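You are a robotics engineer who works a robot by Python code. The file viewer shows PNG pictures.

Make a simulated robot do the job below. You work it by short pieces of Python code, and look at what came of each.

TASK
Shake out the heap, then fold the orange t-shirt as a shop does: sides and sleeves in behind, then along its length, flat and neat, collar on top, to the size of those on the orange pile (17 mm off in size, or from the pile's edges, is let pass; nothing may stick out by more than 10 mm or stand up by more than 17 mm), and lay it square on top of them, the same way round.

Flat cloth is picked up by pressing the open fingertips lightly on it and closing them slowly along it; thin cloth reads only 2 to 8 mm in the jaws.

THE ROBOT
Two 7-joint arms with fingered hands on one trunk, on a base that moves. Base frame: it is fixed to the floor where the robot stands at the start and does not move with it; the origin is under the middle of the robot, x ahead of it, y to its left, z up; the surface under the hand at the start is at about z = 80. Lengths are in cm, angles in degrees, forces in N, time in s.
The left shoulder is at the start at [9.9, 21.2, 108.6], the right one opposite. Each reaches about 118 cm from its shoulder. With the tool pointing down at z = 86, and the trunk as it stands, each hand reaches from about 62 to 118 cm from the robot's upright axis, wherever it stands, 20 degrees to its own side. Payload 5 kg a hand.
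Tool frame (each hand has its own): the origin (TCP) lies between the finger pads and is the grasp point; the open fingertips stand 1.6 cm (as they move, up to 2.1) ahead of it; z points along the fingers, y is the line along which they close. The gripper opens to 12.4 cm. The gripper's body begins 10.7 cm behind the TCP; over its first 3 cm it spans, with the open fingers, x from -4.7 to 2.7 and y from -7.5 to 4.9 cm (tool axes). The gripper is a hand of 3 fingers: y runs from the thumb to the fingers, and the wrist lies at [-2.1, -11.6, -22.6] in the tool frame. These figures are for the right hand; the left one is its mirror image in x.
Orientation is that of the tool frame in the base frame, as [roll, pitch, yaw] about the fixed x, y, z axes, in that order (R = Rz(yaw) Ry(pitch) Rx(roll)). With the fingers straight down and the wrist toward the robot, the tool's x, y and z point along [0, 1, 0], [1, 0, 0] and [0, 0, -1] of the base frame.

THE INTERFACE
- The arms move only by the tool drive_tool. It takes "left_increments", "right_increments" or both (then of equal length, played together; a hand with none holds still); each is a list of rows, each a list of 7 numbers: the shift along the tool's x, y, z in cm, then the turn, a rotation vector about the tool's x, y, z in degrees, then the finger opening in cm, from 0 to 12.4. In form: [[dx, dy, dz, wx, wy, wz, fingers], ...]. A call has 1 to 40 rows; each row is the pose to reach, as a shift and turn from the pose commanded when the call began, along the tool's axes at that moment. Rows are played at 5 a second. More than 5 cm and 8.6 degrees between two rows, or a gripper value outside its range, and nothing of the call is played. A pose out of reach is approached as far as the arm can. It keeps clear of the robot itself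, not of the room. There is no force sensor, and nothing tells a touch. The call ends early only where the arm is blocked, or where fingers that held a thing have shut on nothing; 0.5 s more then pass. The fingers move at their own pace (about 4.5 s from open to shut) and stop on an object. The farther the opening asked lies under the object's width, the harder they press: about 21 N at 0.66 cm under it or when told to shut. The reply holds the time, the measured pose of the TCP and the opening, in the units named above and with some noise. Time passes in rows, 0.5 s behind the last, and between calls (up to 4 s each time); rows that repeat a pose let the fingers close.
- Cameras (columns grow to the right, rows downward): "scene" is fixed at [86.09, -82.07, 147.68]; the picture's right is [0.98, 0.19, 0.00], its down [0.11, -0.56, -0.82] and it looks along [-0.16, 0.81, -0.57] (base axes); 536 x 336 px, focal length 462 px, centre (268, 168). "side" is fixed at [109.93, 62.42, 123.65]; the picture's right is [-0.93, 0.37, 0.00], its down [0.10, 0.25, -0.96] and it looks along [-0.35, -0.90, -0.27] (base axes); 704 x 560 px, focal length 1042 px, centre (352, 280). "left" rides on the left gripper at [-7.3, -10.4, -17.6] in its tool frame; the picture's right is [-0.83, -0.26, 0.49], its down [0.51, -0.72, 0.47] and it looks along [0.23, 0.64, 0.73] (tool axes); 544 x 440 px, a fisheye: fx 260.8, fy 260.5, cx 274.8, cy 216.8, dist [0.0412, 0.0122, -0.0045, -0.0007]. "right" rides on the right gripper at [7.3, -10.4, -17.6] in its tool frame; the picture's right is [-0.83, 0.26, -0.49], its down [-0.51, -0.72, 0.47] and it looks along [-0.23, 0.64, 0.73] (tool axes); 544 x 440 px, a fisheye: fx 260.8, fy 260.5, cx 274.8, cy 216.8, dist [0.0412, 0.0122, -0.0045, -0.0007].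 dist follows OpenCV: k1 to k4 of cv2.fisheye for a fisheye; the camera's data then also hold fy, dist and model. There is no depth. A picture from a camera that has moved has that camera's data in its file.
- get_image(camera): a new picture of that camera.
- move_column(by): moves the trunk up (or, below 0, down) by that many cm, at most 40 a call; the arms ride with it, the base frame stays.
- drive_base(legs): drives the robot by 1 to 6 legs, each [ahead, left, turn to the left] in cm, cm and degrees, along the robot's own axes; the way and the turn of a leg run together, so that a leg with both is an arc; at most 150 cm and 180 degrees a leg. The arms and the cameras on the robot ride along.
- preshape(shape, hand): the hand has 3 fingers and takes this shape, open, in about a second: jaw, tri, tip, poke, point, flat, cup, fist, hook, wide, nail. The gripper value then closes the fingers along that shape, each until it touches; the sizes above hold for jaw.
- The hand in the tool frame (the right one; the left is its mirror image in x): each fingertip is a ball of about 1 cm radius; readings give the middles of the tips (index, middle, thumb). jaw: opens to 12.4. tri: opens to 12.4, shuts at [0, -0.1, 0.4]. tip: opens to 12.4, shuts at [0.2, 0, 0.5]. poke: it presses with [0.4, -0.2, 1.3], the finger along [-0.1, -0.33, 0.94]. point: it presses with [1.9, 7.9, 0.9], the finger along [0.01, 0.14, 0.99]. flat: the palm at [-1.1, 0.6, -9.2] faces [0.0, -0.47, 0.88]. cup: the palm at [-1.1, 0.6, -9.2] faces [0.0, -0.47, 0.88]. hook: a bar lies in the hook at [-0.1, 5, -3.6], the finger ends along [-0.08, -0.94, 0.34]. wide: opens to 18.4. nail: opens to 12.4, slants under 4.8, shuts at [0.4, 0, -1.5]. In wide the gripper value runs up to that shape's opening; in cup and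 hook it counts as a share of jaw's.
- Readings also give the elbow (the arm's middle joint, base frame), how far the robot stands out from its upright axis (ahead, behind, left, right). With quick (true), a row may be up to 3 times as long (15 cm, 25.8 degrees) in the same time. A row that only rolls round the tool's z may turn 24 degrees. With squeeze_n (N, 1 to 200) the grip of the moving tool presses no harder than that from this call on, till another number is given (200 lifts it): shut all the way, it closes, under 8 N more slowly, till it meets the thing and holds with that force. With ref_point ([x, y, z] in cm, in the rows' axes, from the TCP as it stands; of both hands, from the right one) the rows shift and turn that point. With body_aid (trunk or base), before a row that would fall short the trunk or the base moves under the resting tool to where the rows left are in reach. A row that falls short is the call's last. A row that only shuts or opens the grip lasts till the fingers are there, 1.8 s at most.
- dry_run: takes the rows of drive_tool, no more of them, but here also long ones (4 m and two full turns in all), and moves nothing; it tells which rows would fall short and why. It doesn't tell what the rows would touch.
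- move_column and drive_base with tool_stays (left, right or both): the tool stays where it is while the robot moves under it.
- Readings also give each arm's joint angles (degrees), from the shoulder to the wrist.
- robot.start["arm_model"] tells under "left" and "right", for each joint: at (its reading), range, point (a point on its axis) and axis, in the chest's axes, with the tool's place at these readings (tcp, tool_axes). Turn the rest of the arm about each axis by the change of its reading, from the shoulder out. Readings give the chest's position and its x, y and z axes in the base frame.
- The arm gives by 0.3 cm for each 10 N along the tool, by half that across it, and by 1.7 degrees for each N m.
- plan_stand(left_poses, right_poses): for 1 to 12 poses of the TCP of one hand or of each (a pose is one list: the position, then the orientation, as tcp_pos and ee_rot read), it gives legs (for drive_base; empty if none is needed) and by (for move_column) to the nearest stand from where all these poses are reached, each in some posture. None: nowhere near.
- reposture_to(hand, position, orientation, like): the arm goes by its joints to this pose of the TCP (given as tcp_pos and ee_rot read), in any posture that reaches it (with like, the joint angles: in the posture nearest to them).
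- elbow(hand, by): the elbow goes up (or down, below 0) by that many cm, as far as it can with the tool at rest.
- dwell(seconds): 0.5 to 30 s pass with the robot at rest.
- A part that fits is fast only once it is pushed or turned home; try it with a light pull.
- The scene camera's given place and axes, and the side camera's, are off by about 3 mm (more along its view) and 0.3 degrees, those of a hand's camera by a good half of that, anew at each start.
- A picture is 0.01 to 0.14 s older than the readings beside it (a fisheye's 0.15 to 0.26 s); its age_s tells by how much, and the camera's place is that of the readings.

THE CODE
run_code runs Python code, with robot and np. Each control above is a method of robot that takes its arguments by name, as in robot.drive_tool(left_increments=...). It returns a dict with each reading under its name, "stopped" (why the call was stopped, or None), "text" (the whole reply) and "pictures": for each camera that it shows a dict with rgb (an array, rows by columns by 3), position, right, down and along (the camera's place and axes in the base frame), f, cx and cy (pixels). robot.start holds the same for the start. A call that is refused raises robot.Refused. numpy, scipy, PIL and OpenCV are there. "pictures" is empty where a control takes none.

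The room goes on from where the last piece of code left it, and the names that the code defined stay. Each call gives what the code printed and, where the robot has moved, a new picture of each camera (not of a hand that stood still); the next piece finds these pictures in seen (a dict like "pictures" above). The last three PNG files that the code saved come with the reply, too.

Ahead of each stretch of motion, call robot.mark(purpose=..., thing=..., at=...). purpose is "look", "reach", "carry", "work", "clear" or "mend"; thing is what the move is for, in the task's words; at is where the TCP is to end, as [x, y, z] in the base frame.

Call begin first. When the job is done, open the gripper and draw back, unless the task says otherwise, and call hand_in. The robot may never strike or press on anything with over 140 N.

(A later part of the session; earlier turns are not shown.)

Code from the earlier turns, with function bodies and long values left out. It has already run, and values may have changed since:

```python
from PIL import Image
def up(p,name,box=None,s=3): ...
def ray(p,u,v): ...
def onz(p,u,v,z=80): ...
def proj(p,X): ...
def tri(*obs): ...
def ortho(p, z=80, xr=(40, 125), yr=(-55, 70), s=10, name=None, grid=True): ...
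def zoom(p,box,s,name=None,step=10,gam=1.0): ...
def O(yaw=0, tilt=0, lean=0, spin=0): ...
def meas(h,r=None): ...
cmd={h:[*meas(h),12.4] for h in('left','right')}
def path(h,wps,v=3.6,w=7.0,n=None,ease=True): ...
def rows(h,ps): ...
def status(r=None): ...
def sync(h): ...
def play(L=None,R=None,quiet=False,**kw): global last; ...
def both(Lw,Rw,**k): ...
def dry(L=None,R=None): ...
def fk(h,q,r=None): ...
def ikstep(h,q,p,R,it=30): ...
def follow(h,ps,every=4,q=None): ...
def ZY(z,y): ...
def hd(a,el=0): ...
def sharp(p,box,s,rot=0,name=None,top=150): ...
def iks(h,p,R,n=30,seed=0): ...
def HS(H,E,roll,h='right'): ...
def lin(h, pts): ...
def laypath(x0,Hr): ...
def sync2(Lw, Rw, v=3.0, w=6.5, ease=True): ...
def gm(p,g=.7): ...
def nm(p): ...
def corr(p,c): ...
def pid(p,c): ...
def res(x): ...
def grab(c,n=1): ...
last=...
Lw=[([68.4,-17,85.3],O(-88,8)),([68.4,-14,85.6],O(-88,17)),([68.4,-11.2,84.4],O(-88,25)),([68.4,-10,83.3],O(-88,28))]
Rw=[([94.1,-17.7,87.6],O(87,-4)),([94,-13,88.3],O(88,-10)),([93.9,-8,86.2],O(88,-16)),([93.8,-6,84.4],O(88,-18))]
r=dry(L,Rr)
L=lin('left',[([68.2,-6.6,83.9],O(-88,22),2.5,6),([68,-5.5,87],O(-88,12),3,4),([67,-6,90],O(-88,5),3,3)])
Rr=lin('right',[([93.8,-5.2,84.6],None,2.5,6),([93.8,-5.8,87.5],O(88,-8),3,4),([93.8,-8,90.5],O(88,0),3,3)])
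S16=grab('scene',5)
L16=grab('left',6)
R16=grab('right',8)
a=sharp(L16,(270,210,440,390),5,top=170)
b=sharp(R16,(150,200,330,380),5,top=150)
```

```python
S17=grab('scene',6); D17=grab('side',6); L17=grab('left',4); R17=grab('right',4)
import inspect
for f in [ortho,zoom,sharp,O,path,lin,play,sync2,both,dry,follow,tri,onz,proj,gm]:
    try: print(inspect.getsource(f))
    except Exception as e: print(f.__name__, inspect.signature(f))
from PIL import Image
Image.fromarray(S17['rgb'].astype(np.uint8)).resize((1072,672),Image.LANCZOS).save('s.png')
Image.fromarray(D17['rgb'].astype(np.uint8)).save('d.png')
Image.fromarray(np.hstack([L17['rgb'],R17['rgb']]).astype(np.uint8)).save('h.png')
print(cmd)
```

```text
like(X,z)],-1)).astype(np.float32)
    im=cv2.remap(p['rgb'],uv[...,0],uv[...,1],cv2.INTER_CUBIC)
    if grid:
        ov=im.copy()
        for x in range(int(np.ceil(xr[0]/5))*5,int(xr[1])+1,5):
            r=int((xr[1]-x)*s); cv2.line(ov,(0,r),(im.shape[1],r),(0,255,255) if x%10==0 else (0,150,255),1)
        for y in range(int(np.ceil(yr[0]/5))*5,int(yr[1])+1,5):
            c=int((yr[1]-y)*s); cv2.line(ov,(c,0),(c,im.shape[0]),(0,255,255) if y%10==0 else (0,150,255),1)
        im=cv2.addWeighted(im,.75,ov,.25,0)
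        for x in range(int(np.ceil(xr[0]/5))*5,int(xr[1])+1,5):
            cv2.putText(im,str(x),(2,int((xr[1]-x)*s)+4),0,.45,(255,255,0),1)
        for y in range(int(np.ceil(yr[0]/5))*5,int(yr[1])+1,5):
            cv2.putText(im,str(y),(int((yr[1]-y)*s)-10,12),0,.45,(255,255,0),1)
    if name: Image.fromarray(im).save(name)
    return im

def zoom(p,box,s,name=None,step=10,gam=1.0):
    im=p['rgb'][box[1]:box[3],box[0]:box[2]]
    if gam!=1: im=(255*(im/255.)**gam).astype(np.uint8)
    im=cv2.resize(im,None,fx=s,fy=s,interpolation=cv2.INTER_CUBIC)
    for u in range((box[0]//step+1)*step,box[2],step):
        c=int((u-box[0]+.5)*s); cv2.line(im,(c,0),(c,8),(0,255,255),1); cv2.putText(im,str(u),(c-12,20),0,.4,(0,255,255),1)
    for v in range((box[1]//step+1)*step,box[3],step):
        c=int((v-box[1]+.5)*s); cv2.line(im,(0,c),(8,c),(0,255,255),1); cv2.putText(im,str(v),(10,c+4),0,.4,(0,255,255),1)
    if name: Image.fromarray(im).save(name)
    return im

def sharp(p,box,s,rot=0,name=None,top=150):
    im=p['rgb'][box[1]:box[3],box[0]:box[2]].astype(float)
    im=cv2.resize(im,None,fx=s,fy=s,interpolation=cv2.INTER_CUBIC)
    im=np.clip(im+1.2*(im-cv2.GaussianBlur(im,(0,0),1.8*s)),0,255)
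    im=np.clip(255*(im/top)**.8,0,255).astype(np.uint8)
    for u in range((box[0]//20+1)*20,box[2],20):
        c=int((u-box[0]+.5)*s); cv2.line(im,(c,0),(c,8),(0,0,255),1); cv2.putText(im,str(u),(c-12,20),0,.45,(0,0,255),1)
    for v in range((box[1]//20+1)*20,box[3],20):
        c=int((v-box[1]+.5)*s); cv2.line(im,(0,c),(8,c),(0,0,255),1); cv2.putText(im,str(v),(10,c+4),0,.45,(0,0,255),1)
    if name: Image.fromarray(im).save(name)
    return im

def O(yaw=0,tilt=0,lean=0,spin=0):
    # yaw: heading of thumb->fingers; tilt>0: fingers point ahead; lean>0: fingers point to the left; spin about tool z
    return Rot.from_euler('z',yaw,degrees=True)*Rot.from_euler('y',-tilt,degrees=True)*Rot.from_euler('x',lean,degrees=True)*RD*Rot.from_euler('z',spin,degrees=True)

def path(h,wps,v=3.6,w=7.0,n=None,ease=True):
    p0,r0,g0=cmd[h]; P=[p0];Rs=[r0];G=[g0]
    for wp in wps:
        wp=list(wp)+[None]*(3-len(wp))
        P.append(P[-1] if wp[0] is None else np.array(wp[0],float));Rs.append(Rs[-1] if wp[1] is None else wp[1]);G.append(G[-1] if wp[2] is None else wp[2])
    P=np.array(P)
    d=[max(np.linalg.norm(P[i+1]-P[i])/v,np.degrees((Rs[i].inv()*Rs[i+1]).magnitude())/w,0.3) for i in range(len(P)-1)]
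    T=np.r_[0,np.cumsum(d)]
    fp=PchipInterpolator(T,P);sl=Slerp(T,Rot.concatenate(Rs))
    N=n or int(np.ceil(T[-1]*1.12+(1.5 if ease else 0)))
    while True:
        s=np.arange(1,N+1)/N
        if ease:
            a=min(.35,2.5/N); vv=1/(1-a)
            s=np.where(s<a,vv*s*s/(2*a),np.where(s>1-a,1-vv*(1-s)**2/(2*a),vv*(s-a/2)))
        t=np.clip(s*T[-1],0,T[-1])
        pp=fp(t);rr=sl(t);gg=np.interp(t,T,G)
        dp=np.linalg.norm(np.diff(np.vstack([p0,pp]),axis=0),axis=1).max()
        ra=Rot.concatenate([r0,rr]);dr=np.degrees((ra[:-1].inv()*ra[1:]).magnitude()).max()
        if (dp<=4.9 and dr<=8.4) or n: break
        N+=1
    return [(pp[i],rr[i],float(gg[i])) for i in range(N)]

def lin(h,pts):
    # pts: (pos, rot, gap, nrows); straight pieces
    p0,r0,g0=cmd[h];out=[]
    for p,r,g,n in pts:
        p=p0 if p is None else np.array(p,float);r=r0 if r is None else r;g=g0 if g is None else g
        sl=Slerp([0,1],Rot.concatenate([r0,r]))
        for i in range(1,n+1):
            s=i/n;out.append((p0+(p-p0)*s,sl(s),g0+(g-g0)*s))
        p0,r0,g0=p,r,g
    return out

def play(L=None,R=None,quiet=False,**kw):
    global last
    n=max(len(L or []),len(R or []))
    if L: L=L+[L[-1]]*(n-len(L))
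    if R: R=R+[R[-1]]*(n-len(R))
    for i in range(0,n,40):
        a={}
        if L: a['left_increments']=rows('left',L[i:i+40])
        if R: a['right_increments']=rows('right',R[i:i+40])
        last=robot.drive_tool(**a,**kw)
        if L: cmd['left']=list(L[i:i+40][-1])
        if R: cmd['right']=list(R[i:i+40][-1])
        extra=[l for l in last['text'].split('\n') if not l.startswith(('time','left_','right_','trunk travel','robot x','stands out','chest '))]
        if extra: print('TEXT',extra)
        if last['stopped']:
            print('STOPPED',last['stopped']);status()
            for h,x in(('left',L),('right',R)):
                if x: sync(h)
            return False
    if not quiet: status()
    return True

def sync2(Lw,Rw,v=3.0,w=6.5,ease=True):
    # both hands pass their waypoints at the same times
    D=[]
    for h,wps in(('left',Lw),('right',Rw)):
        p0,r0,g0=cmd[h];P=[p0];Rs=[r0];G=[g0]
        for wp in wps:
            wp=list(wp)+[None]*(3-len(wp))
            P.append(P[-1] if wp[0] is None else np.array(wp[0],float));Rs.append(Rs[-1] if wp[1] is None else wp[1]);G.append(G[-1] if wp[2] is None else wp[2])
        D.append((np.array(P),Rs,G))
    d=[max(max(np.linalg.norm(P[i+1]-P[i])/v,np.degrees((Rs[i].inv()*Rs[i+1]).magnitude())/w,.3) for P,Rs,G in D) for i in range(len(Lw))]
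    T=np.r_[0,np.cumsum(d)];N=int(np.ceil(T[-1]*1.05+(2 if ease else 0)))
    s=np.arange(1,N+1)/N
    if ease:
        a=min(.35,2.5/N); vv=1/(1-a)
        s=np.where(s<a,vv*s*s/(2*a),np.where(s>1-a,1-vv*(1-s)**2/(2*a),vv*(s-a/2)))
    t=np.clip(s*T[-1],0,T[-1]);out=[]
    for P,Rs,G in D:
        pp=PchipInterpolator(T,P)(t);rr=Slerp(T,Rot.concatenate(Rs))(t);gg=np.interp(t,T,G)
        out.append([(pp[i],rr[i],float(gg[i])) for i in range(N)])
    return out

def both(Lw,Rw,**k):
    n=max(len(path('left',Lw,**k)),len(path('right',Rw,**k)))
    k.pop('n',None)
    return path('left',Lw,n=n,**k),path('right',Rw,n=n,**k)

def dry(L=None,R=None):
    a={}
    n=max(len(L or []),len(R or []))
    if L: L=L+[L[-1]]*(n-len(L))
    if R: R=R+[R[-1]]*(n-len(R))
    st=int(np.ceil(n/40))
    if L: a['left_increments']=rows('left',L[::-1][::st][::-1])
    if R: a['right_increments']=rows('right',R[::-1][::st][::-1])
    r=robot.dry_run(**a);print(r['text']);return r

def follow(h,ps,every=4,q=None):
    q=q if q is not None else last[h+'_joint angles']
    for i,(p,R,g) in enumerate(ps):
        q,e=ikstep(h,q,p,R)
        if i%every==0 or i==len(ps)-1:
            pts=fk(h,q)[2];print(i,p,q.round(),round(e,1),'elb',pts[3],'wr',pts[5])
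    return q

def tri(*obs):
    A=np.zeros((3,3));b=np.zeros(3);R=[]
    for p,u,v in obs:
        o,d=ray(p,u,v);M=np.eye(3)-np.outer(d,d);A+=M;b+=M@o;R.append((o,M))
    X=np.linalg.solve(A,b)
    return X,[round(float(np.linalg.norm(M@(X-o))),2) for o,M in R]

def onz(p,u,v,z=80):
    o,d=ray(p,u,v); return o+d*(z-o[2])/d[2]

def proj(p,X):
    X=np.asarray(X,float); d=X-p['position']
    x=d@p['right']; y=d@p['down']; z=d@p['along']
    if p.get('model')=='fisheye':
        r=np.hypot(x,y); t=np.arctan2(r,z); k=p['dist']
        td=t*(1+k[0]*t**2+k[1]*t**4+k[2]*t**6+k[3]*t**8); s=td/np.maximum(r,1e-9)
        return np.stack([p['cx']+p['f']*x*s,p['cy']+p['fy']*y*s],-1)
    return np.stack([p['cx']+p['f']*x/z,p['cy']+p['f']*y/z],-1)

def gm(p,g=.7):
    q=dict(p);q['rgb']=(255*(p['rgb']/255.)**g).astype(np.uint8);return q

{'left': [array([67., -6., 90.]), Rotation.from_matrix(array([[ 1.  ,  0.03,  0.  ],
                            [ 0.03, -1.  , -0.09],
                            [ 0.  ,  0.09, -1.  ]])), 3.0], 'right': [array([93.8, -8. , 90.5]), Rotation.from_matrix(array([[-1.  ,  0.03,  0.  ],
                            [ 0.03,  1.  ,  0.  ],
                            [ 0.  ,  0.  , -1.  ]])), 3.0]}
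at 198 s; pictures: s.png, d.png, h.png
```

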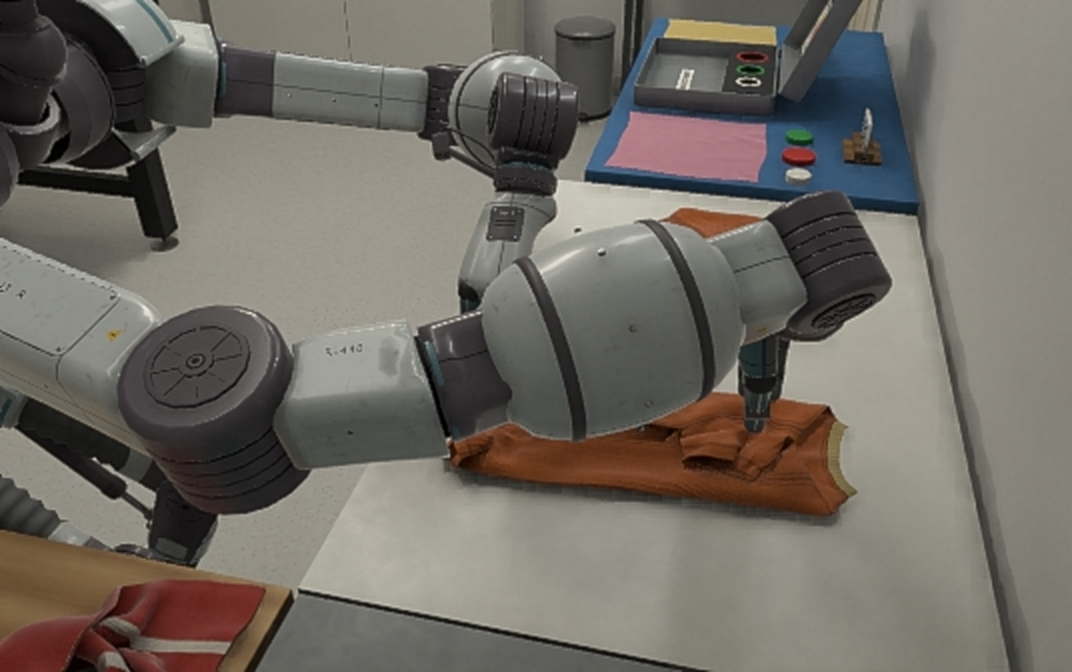

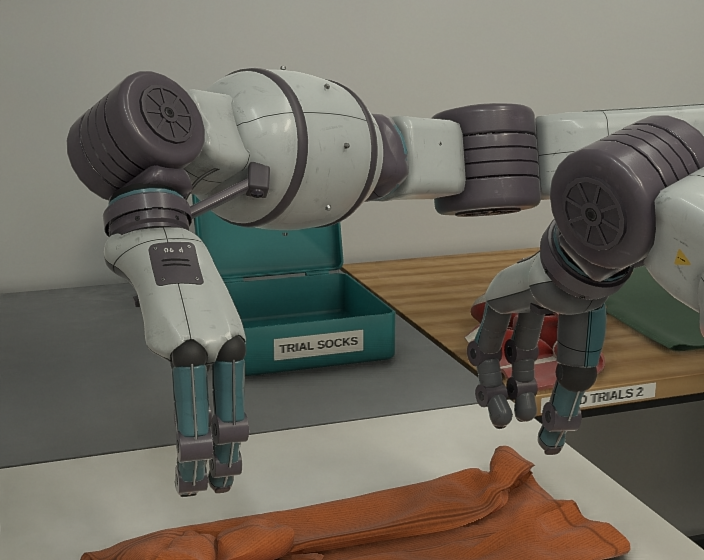

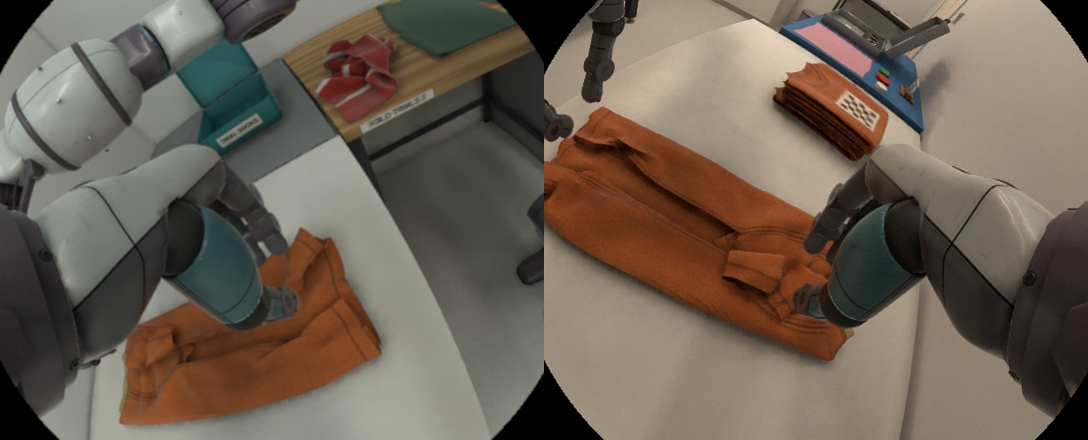

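```python
sharp(S17,(320,185,440,265),9,name='a.png',top=170)
sharp(R17,(150,200,320,370),6,name='b.png',top=190)
sharp(L17,(110,215,400,435),4,name='c.png',top=190)
print(time if 'time' in dir() else '')
```

```text
at 198 s; pictures: a.png, b.png, c.png
```

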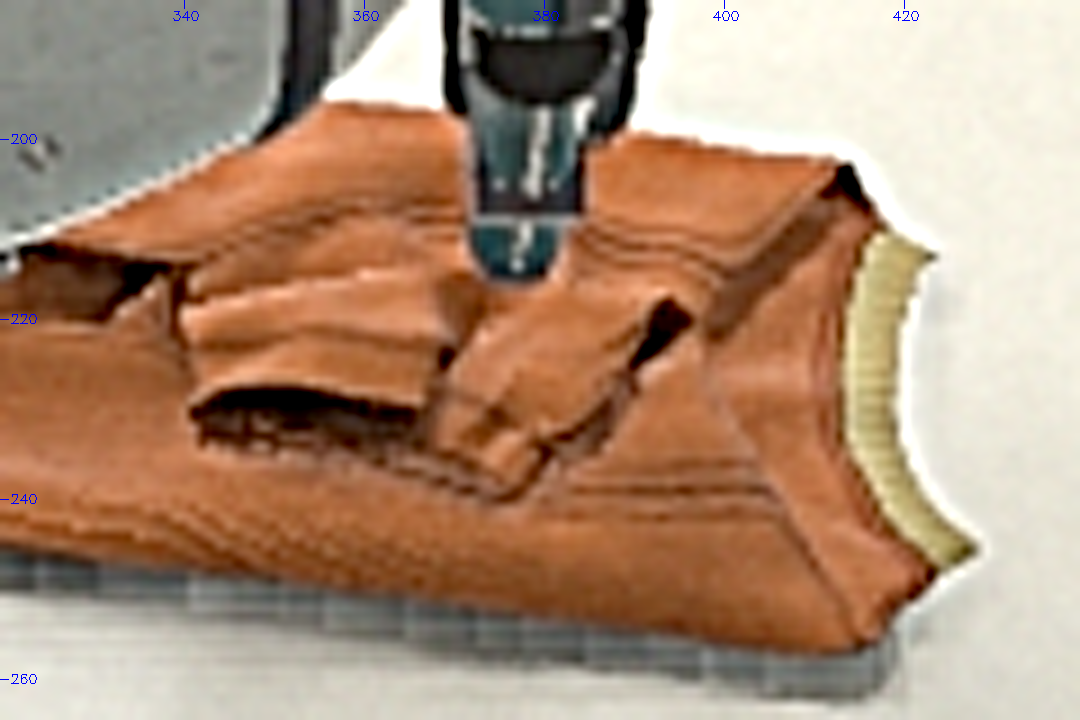

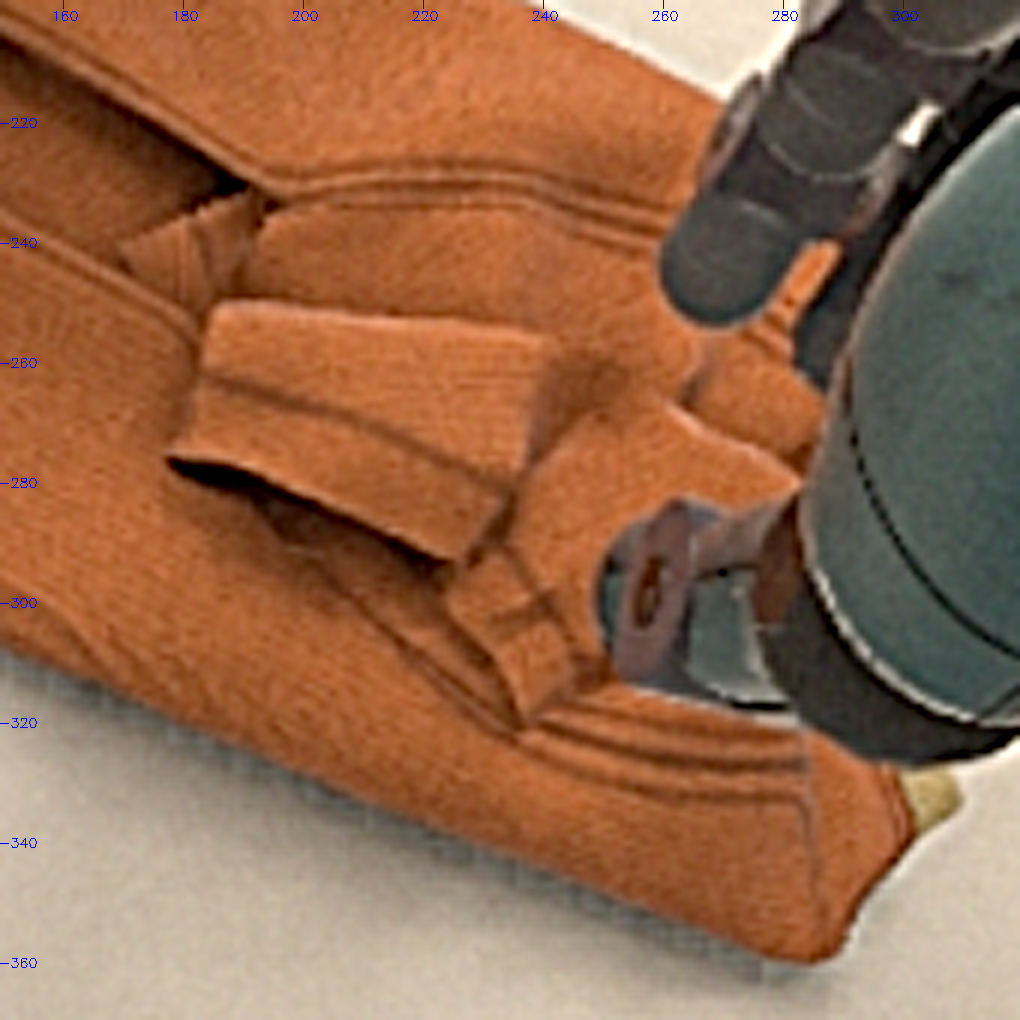

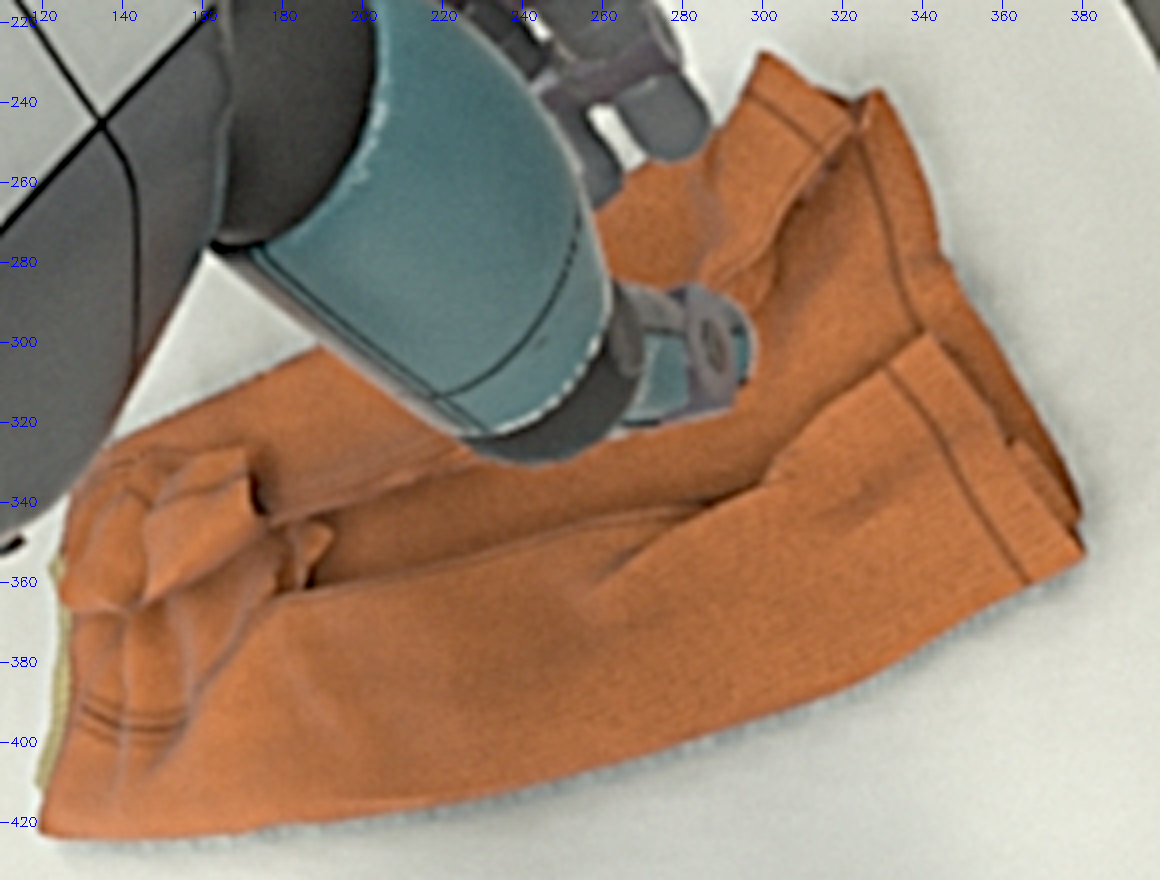

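```python
def zs(p,box,s): return lambda x,y:(p,box[0]+x/s-.5,box[1]+y/s-.5)
a=zs(S17,(320,185),9);b=zs(R17,(150,200),6);c=zs(L17,(110,215),4)
for n,o in dict(A=(a(190,410),b(168,458),c(245,450)),B=(a(425,405),b(455,560)),C=(a(515,497),b(525,725)),E=(a(183,310),b(215,302),c(258,518)),F=(a(435,262),b(550,338),c(150,598)),
  tipL=(a(975,548),b(962,798)),sh=(a(870,645),b(830,960))).items():
    print(n,*tri(*o))
print(onz(*a(675,298),83),onz(*a(675,298),84))
sharp(D17,(430,430,650,560),5,name='a.png',top=190)
sharp(S17,(215,205,275,250),12,name='b.png',top=150)
sharp(R17,(0,90,130,230),7,name='c.png',top=190)
```

```text
A [87.46 -9.55 83.11] [0.43, 0.36, 0.46]
B [92.58 -8.52 82.58] [0.21, 0.21]
C [ 94.79 -10.66  82.1 ] [0.1, 0.1]
E [86.94 -6.68 83.29] [0.25, 0.28, 0.16]
F [92.55 -4.62 83.88] [0.3, 0.33, 0.1]
tipL [105.52  -7.96  79.88] [0.08, 0.08]
sh [102.69 -12.45  80.7 ] [0.12, 0.12]
[98.48 -4.   83.  ] [98.29 -5.21 84.  ]
at 198 s; pictures: a.png, b.png, c.png
```

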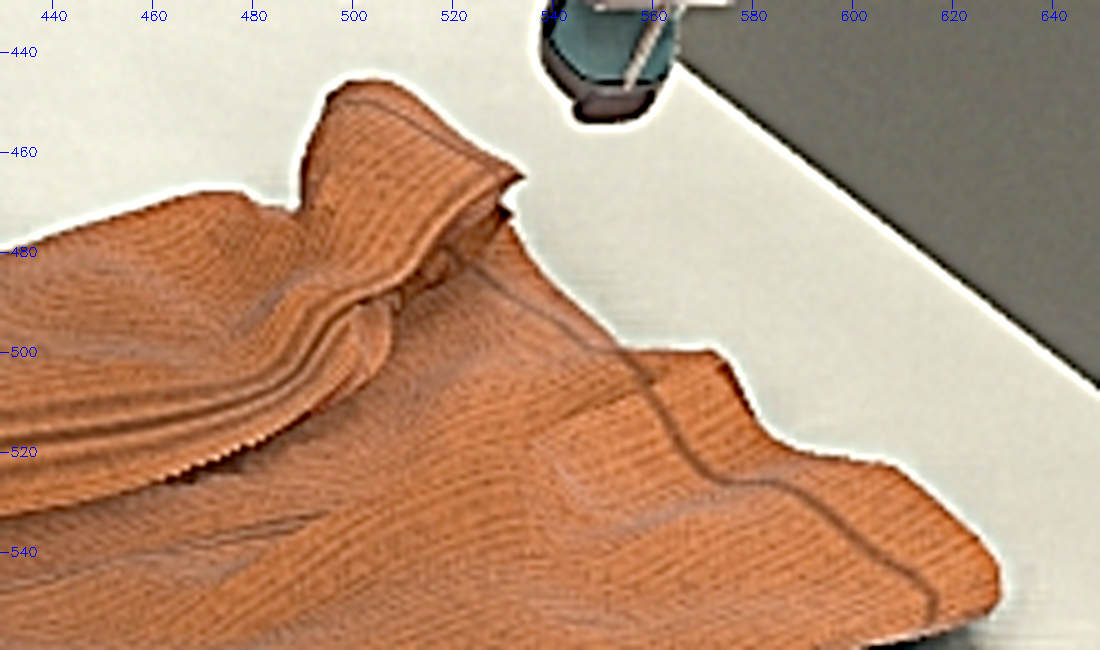

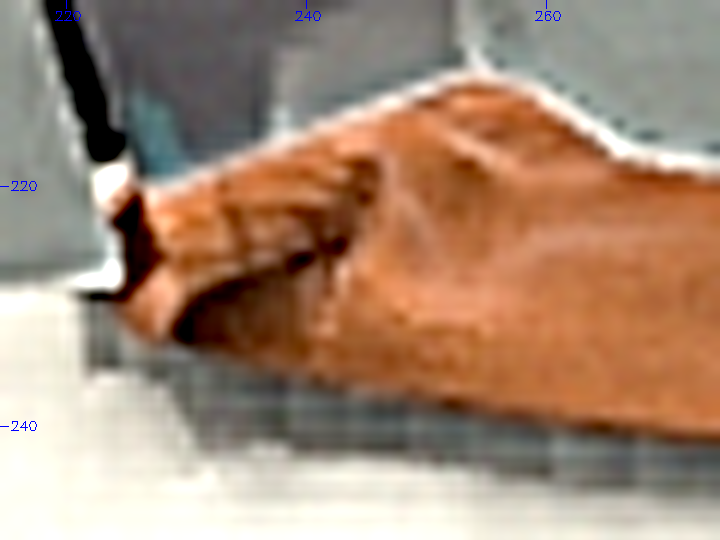

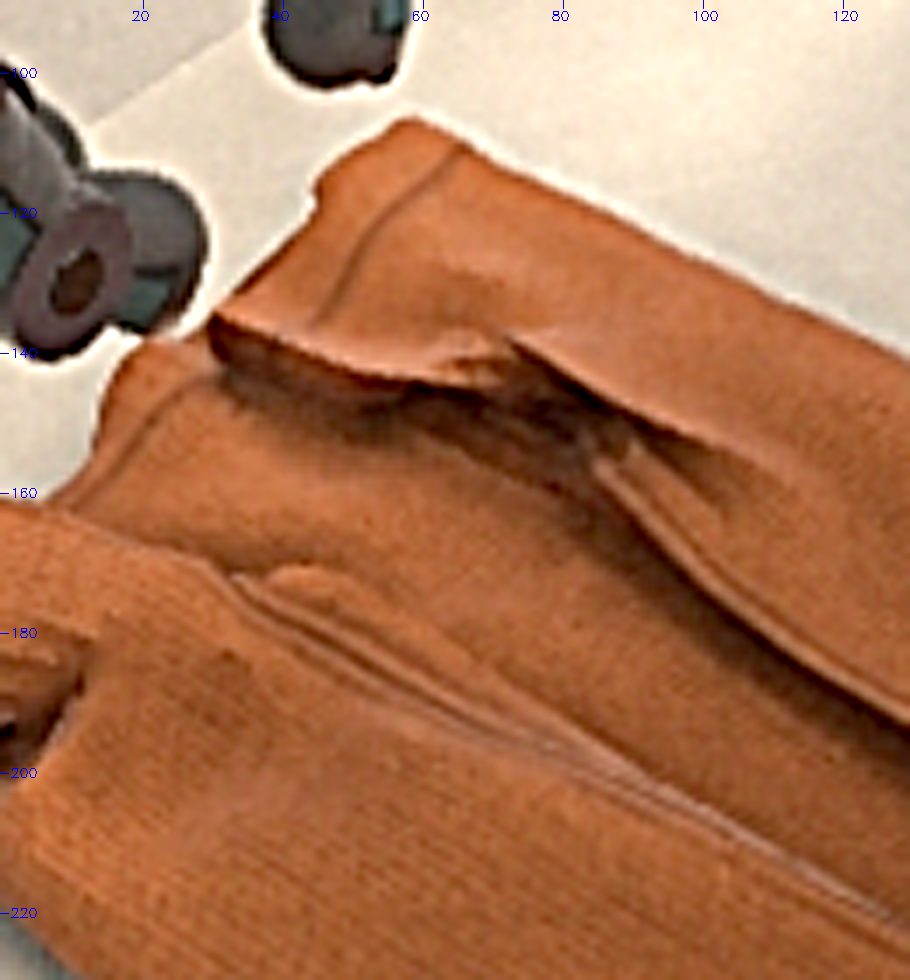

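```python
d=zs(D17,(430,430),5);e=zs(S17,(215,205),12);f=zs(R17,(0,90),7)
print('corner',*tri(d(525,177),c(852,105)))
print('top',*tri(d(350,85),c(765,52)))
print('bodycorner',*tri(d(505,215),c(880,90)))
print('seam knee',*tri(d(370,290),c(775,250)))
print('left flap corner',*tri(d(655,380),c(925,335),f(212,318)),*tri(c(925,335),f(212,318)))
print('left arch',*tri(c(770,480),f(510,337)))
print('hem L corner',*tri(c(1082,550),f(410,118)))
for P in [tri(d(525,177),c(852,105))[0],tri(d(350,85),c(765,52))[0]]:
    print(P,(proj(S17,P)+.5-[215,205])*12,(proj(R17,P)+.5-[0,90])*7)
sharp(L17,(260,215,360,315),10,name='a.png',top=190)
print(last['text'])
```

```text
corner [ 63.29 -11.12  83.23] [0.23, 0.23]
top [ 65.1  -13.97  83.96] [0.01, 0.01]
bodycorner [ 62.72 -12.4   81.69] [0.07, 0.07]
seam knee [67.25 -8.97 82.41] [0.22, 0.22]
left flap corner [64.   -4.49 82.8 ] [0.61, 0.11, 0.57] [63.74 -4.36 83.22] [0.15, 0.15]
left arch [68.52 -2.09 83.74] [0.11, 0.11]
hem L corner [62.23  1.78 82.61] [0.12, 0.12]
[ 63.29 -11.12  83.23] [131.61 159.15] [-94.54 579.3 ]
[ 65.1  -13.97  83.96] [187.63 248.2 ] [-174.29  747.12]
time: 197.6
left_tcp_pos: [66.98, -5.96, 89.97]
left_ee_rot: [175.2, 0.0, 2.1]
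left_finger_gap: 2.89
left_shape: jaw
left_fingertips: [[-0.96, 2.42, 0.52], [1.64, 2.51, 0.45], [-0.01, -2.66, 0.33]]
left_joint angles: [107.7, 33.5, -62.9, 107.4, 93.3, -70.5, -19.5]
left_elbow: [49.9, 44.9, 96.89]
right_tcp_pos: [93.82, -7.95, 90.5]
right_ee_rot: [179.9, 0.1, 178.2]
right_finger_gap: 2.75
right_shape: jaw
right_fingertips: [[0.85, 2.41, 0.46], [-1.66, 2.49, 0.48], [0.02, -2.61, 0.39]]
right_joint angles: [121.4, 22.9, -71.5, 52.4, 108.3, -81.5, -60.2]
right_elbow: [55.2, -36.71, 106.0]
left joints allow a turn about the tool's z of: [160.0, -210.0]
right joints allow a turn about the tool's z of: [210.0, -30.0]
trunk travel left (down, up): [-27.4, 28.9]
robot x, y, heading: [-0.09, -0.09, -0.1]
stands out: [101.0, 30.0, 54.0, 46.0]
chest position: [8.3, 0.04, 109.74]
chest axes: [[0.807, 0.0, -0.5905], [-0.0002, 1.0, -0.0002], [0.5905, 0.0003, 0.807]]
at 198 s; pictures: a.png
```

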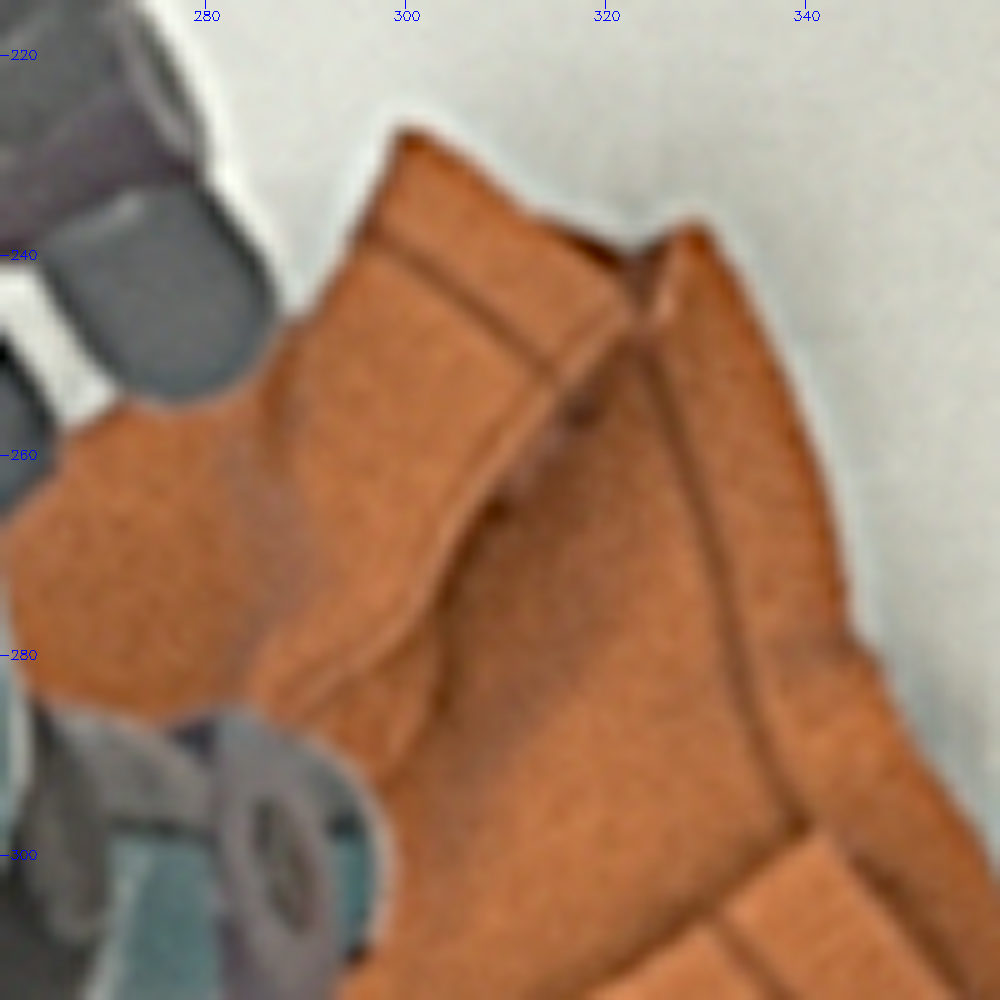

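```python
Lw=[((65,-12,88.2),O(-88,-12),4.6),((64.6,-13.1,85.3),O(-88,-15),5)]
Rw=[((91.8,-13,87.3),O(88,-10),3),((91.3,-13.9,84.5),O(88,-12),3)]
L,R=sync2(Lw,Rw,v=2.2,w=5)
sv={h:list(cmd[h]) for h in cmd}
cmd['left']=list(L[-1]);cmd['right']=list(R[-1])
L2=lin('left',[((64.6,-8.5,85.3),None,None,6)]);R2=lin('right',[((91.0,-6,84.6),None,None,6)])
cmd['left']=list(L2[-1]);cmd['right']=list(R2[-1])
L3=lin('left',[((64.6,-4,84.8),None,None,6)]);R3=lin('right',[((90.7,0.5,84.4),None,None,6)])
cmd.update(sv)
r=dry(L+L2+L3,R+R2+R3);follow('left',L+L2+L3,5);follow('right',R+R2+R3,5)
```

```text
every row is in reach
left fingertips at the last pose, as now bent (base frame): [[63.7, -6.3, 83.7], [66.2, -6.2, 83.7], [64.5, -1.4, 85.1]]
right fingertips at the last pose, as now bent (base frame): [[89.9, 2.8, 83.4], [92.4, 2.8, 83.4], [90.6, -2.1, 84.5]]
0 [66.86 -6.43 89.99] [108.  33. -63. 107.  93. -71. -19.] 0.0 elb [50.27 44.48 97.14] wr [ 68.53   6.8  111.65]
5 [ 64.77 -12.65  87.01] [115.  21. -73. 102.  86. -81.  -8.] 0.0 elb [ 55.27  34.87 101.01] wr [ 66.69  -6.61 111.64]
10 [ 64.6 -10.8  85.3] [115.  22. -74. 104.  86. -82.  -9.] 0.0 elb [ 54.74  36.21 100.42] wr [ 66.54  -5.39 110.07]
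15 [64.6  -7.   85.13] [114.  27. -74. 106.  86. -82. -11.] 0.0 elb [ 53.42  39.61 100.21] wr [ 66.54  -1.59 109.91]
19 [64.6 -4.  84.8] [113.  30. -73. 108.  87. -82. -12.] 0.0 elb [ 52.18  42.22 100.  ] wr [ 66.54   1.41 109.57]
0 [93.67 -8.36 90.45] [122.  23. -72.  53. 108. -82. -60.] 0.0 elb [ 55.16 -36.89 106.02] wr [ 95.41 -19.79 113.11]
5 [ 91.52 -13.54  86.05] [121.  27. -77.  59. 102. -83. -57.] 0.0 elb [ 53.89 -40.09 105.56] wr [ 93.41 -20.66 110.4 ]
10 [91.15 -9.95 84.55] [121.  25. -78.  60. 101. -81. -55.] 0.0 elb [ 54.59 -38.28 105.02] wr [ 93.04 -16.65 109.02]
15 [90.9  -3.83 84.53] [121.  21. -78.  59. 100. -80. -51.] 0.0 elb [ 55.83 -34.64 105.12] wr [ 92.79 -10.54 109.  ]
19 [90.7  0.5 84.4] [121.  17. -79.  58. 100. -79. -49.] 0.0 elb [ 56.59 -31.74 105.18] wr [ 92.59  -6.2  108.87]
at 198 s; pictures: scene, side
```

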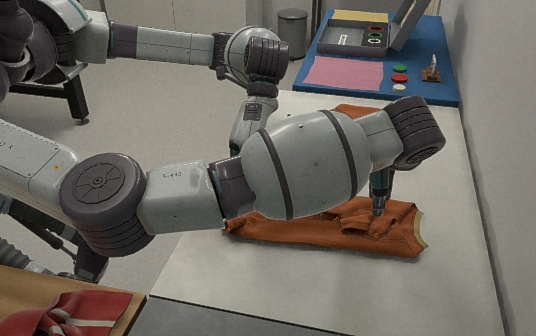

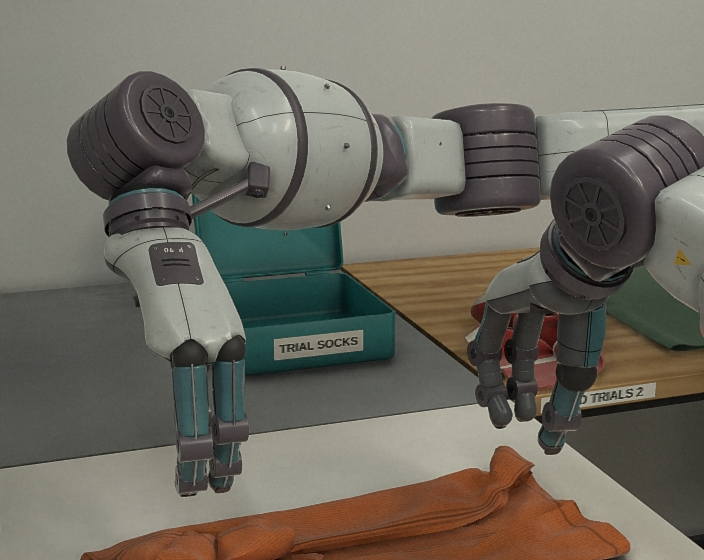

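```python
robot.mark(purpose='work',thing='orange t-shirt: smooth the right sleeve and hem corner inward',at=[91,-6,84.6])
play(L+L2,R+R2)
S18=grab('scene',5); D18=grab('side',5); L18=grab('left',3); R18=grab('right',3)
sharp(S18,(200,170,440,270),5,name='a.png',top=170)
sharp(R18,(100,130,360,340),4,name='b.png',top=190)
sharp(D18,(60,380,660,560),2,name='c.png',top=190)
```

```text
TEXT ["left joints allow a turn about the tool's z of: [60.0, -160.0]", "right joints allow a turn about the tool's z of: [90.0, -50.0]"]
left [64.6  -8.45 85.32] [-165.2, 0.0, 2.0] gap 4.81 err [0.   0.05 0.02] 0.2 J [114.5, 25.1, -74.0, 105.3, 86.3, -81.4, -10.0] elb [53.98, 38.41, 100.43]
right [90.98 -5.93 84.62] [-168.0, 0.1, 178.1] gap 2.75 err [-0.02  0.07  0.02] 0.1 J [121.1, 22.3, -78.6, 59.8, 100.7, -80.1, -52.2] elb [55.41, -35.99, 105.19]
t 200.9 stopped None
at 201 s; pictures: scene, right, left, side, a.png, b.png, c.png
```

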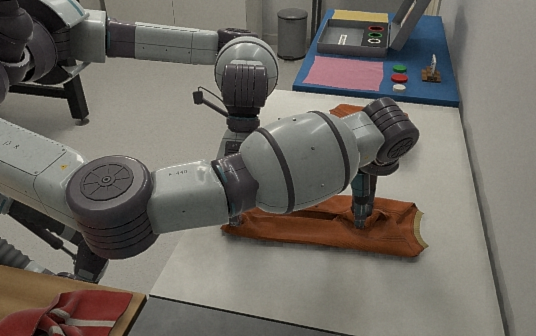

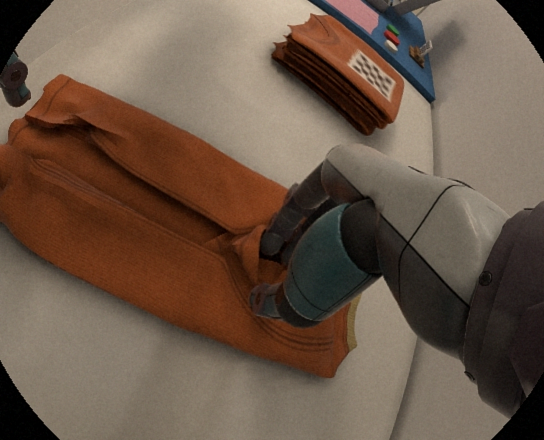

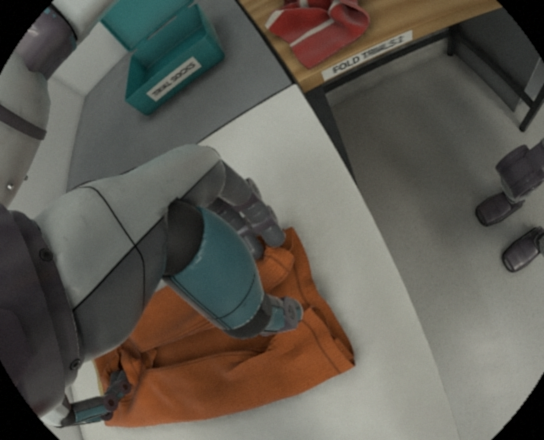

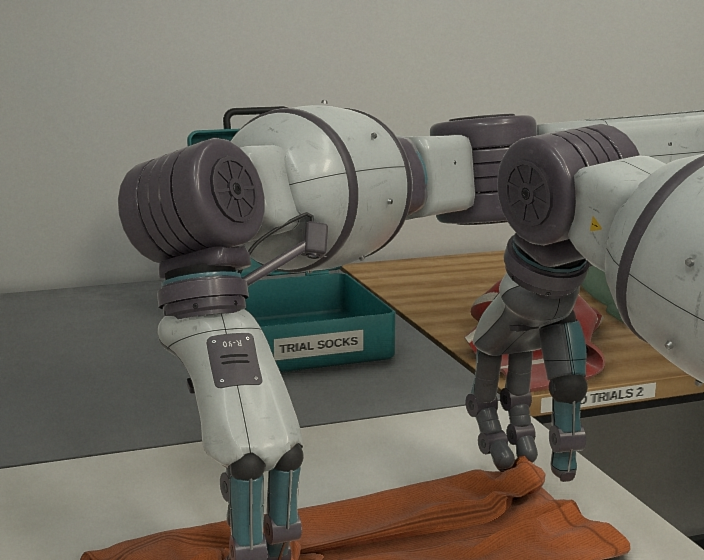

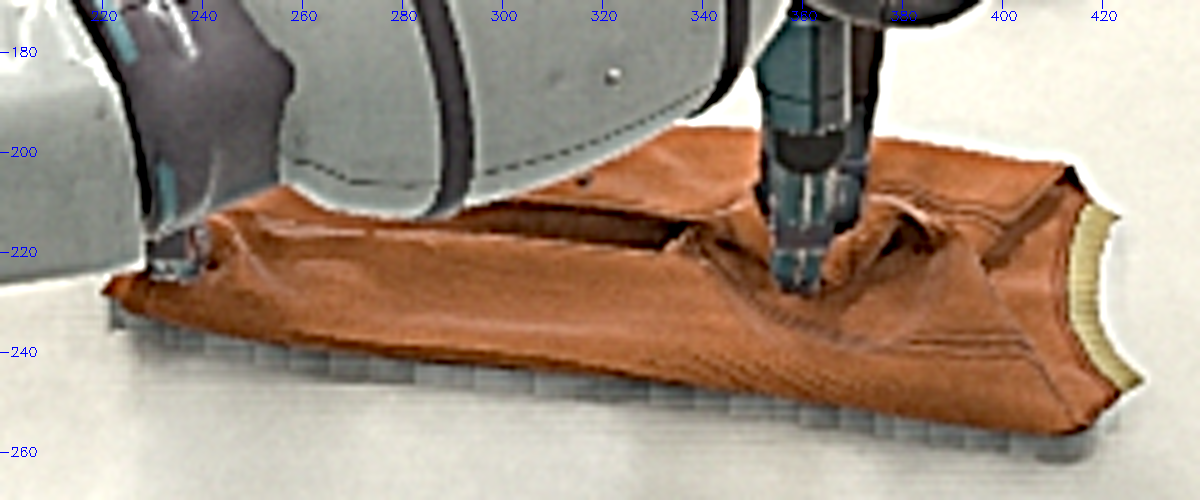

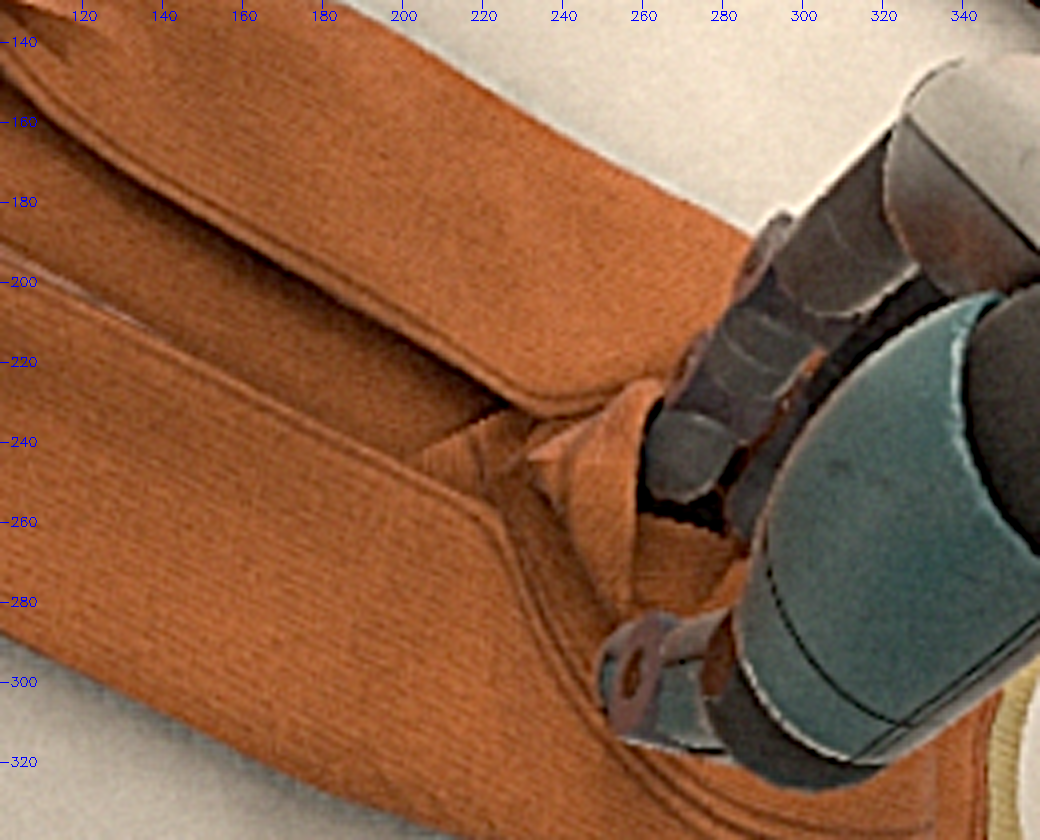

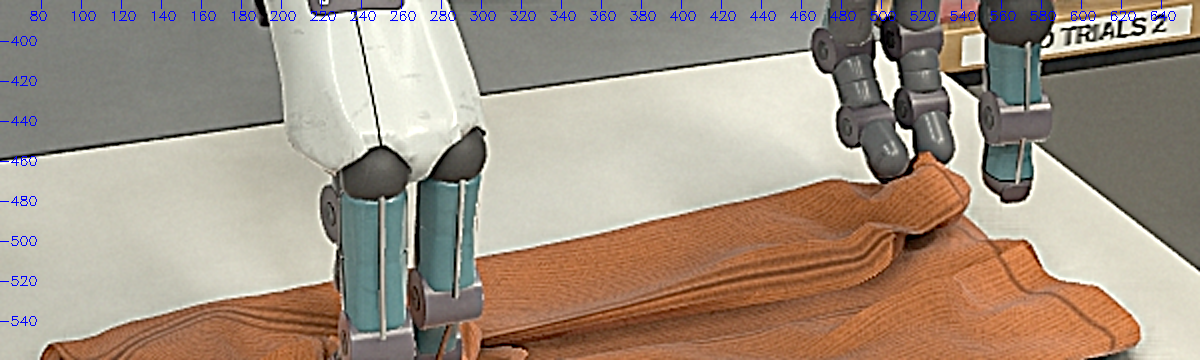

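```python
L3=lin('left',[((64.6,-4.5,84.9),None,None,5)]);R3=lin('right',[((90.8,-1.8,84.5),None,None,5)])
play(L3,R3)
S18=grab('scene',5); D18=grab('side',5); L18=grab('left',3); R18=grab('right',3)
sharp(S18,(200,170,440,270),5,name='a.png',top=170)
sharp(R18,(130,150,390,400),4,name='b.png',top=190)
sharp(L18,(90,170,380,440),4,name='c.png',top=190)
```

```text
TEXT ["left joints allow a turn about the tool's z of: [60.0, -170.0]", "right joints allow a turn about the tool's z of: [90.0, -40.0]"]
left [64.53 -4.49 84.87] [-165.1, 0.1, 2.0] gap 4.81 err [-0.07  0.01 -0.03] 0.1 J [113.3, 29.6, -73.0, 107.8, 87.1, -81.7, -12.2] elb [52.39, 41.8, 99.91]
right [90.85 -1.78 84.47] [-168.1, 0.1, 178.0] gap 2.75 err [ 0.05  0.02 -0.03] 0.1 J [120.8, 18.8, -78.1, 58.6, 99.4, -79.6, -50.1] elb [56.22, -33.32, 104.91]
t 202.5 stopped None
at 203 s; pictures: scene, right, left, side, a.png, b.png, c.png
```

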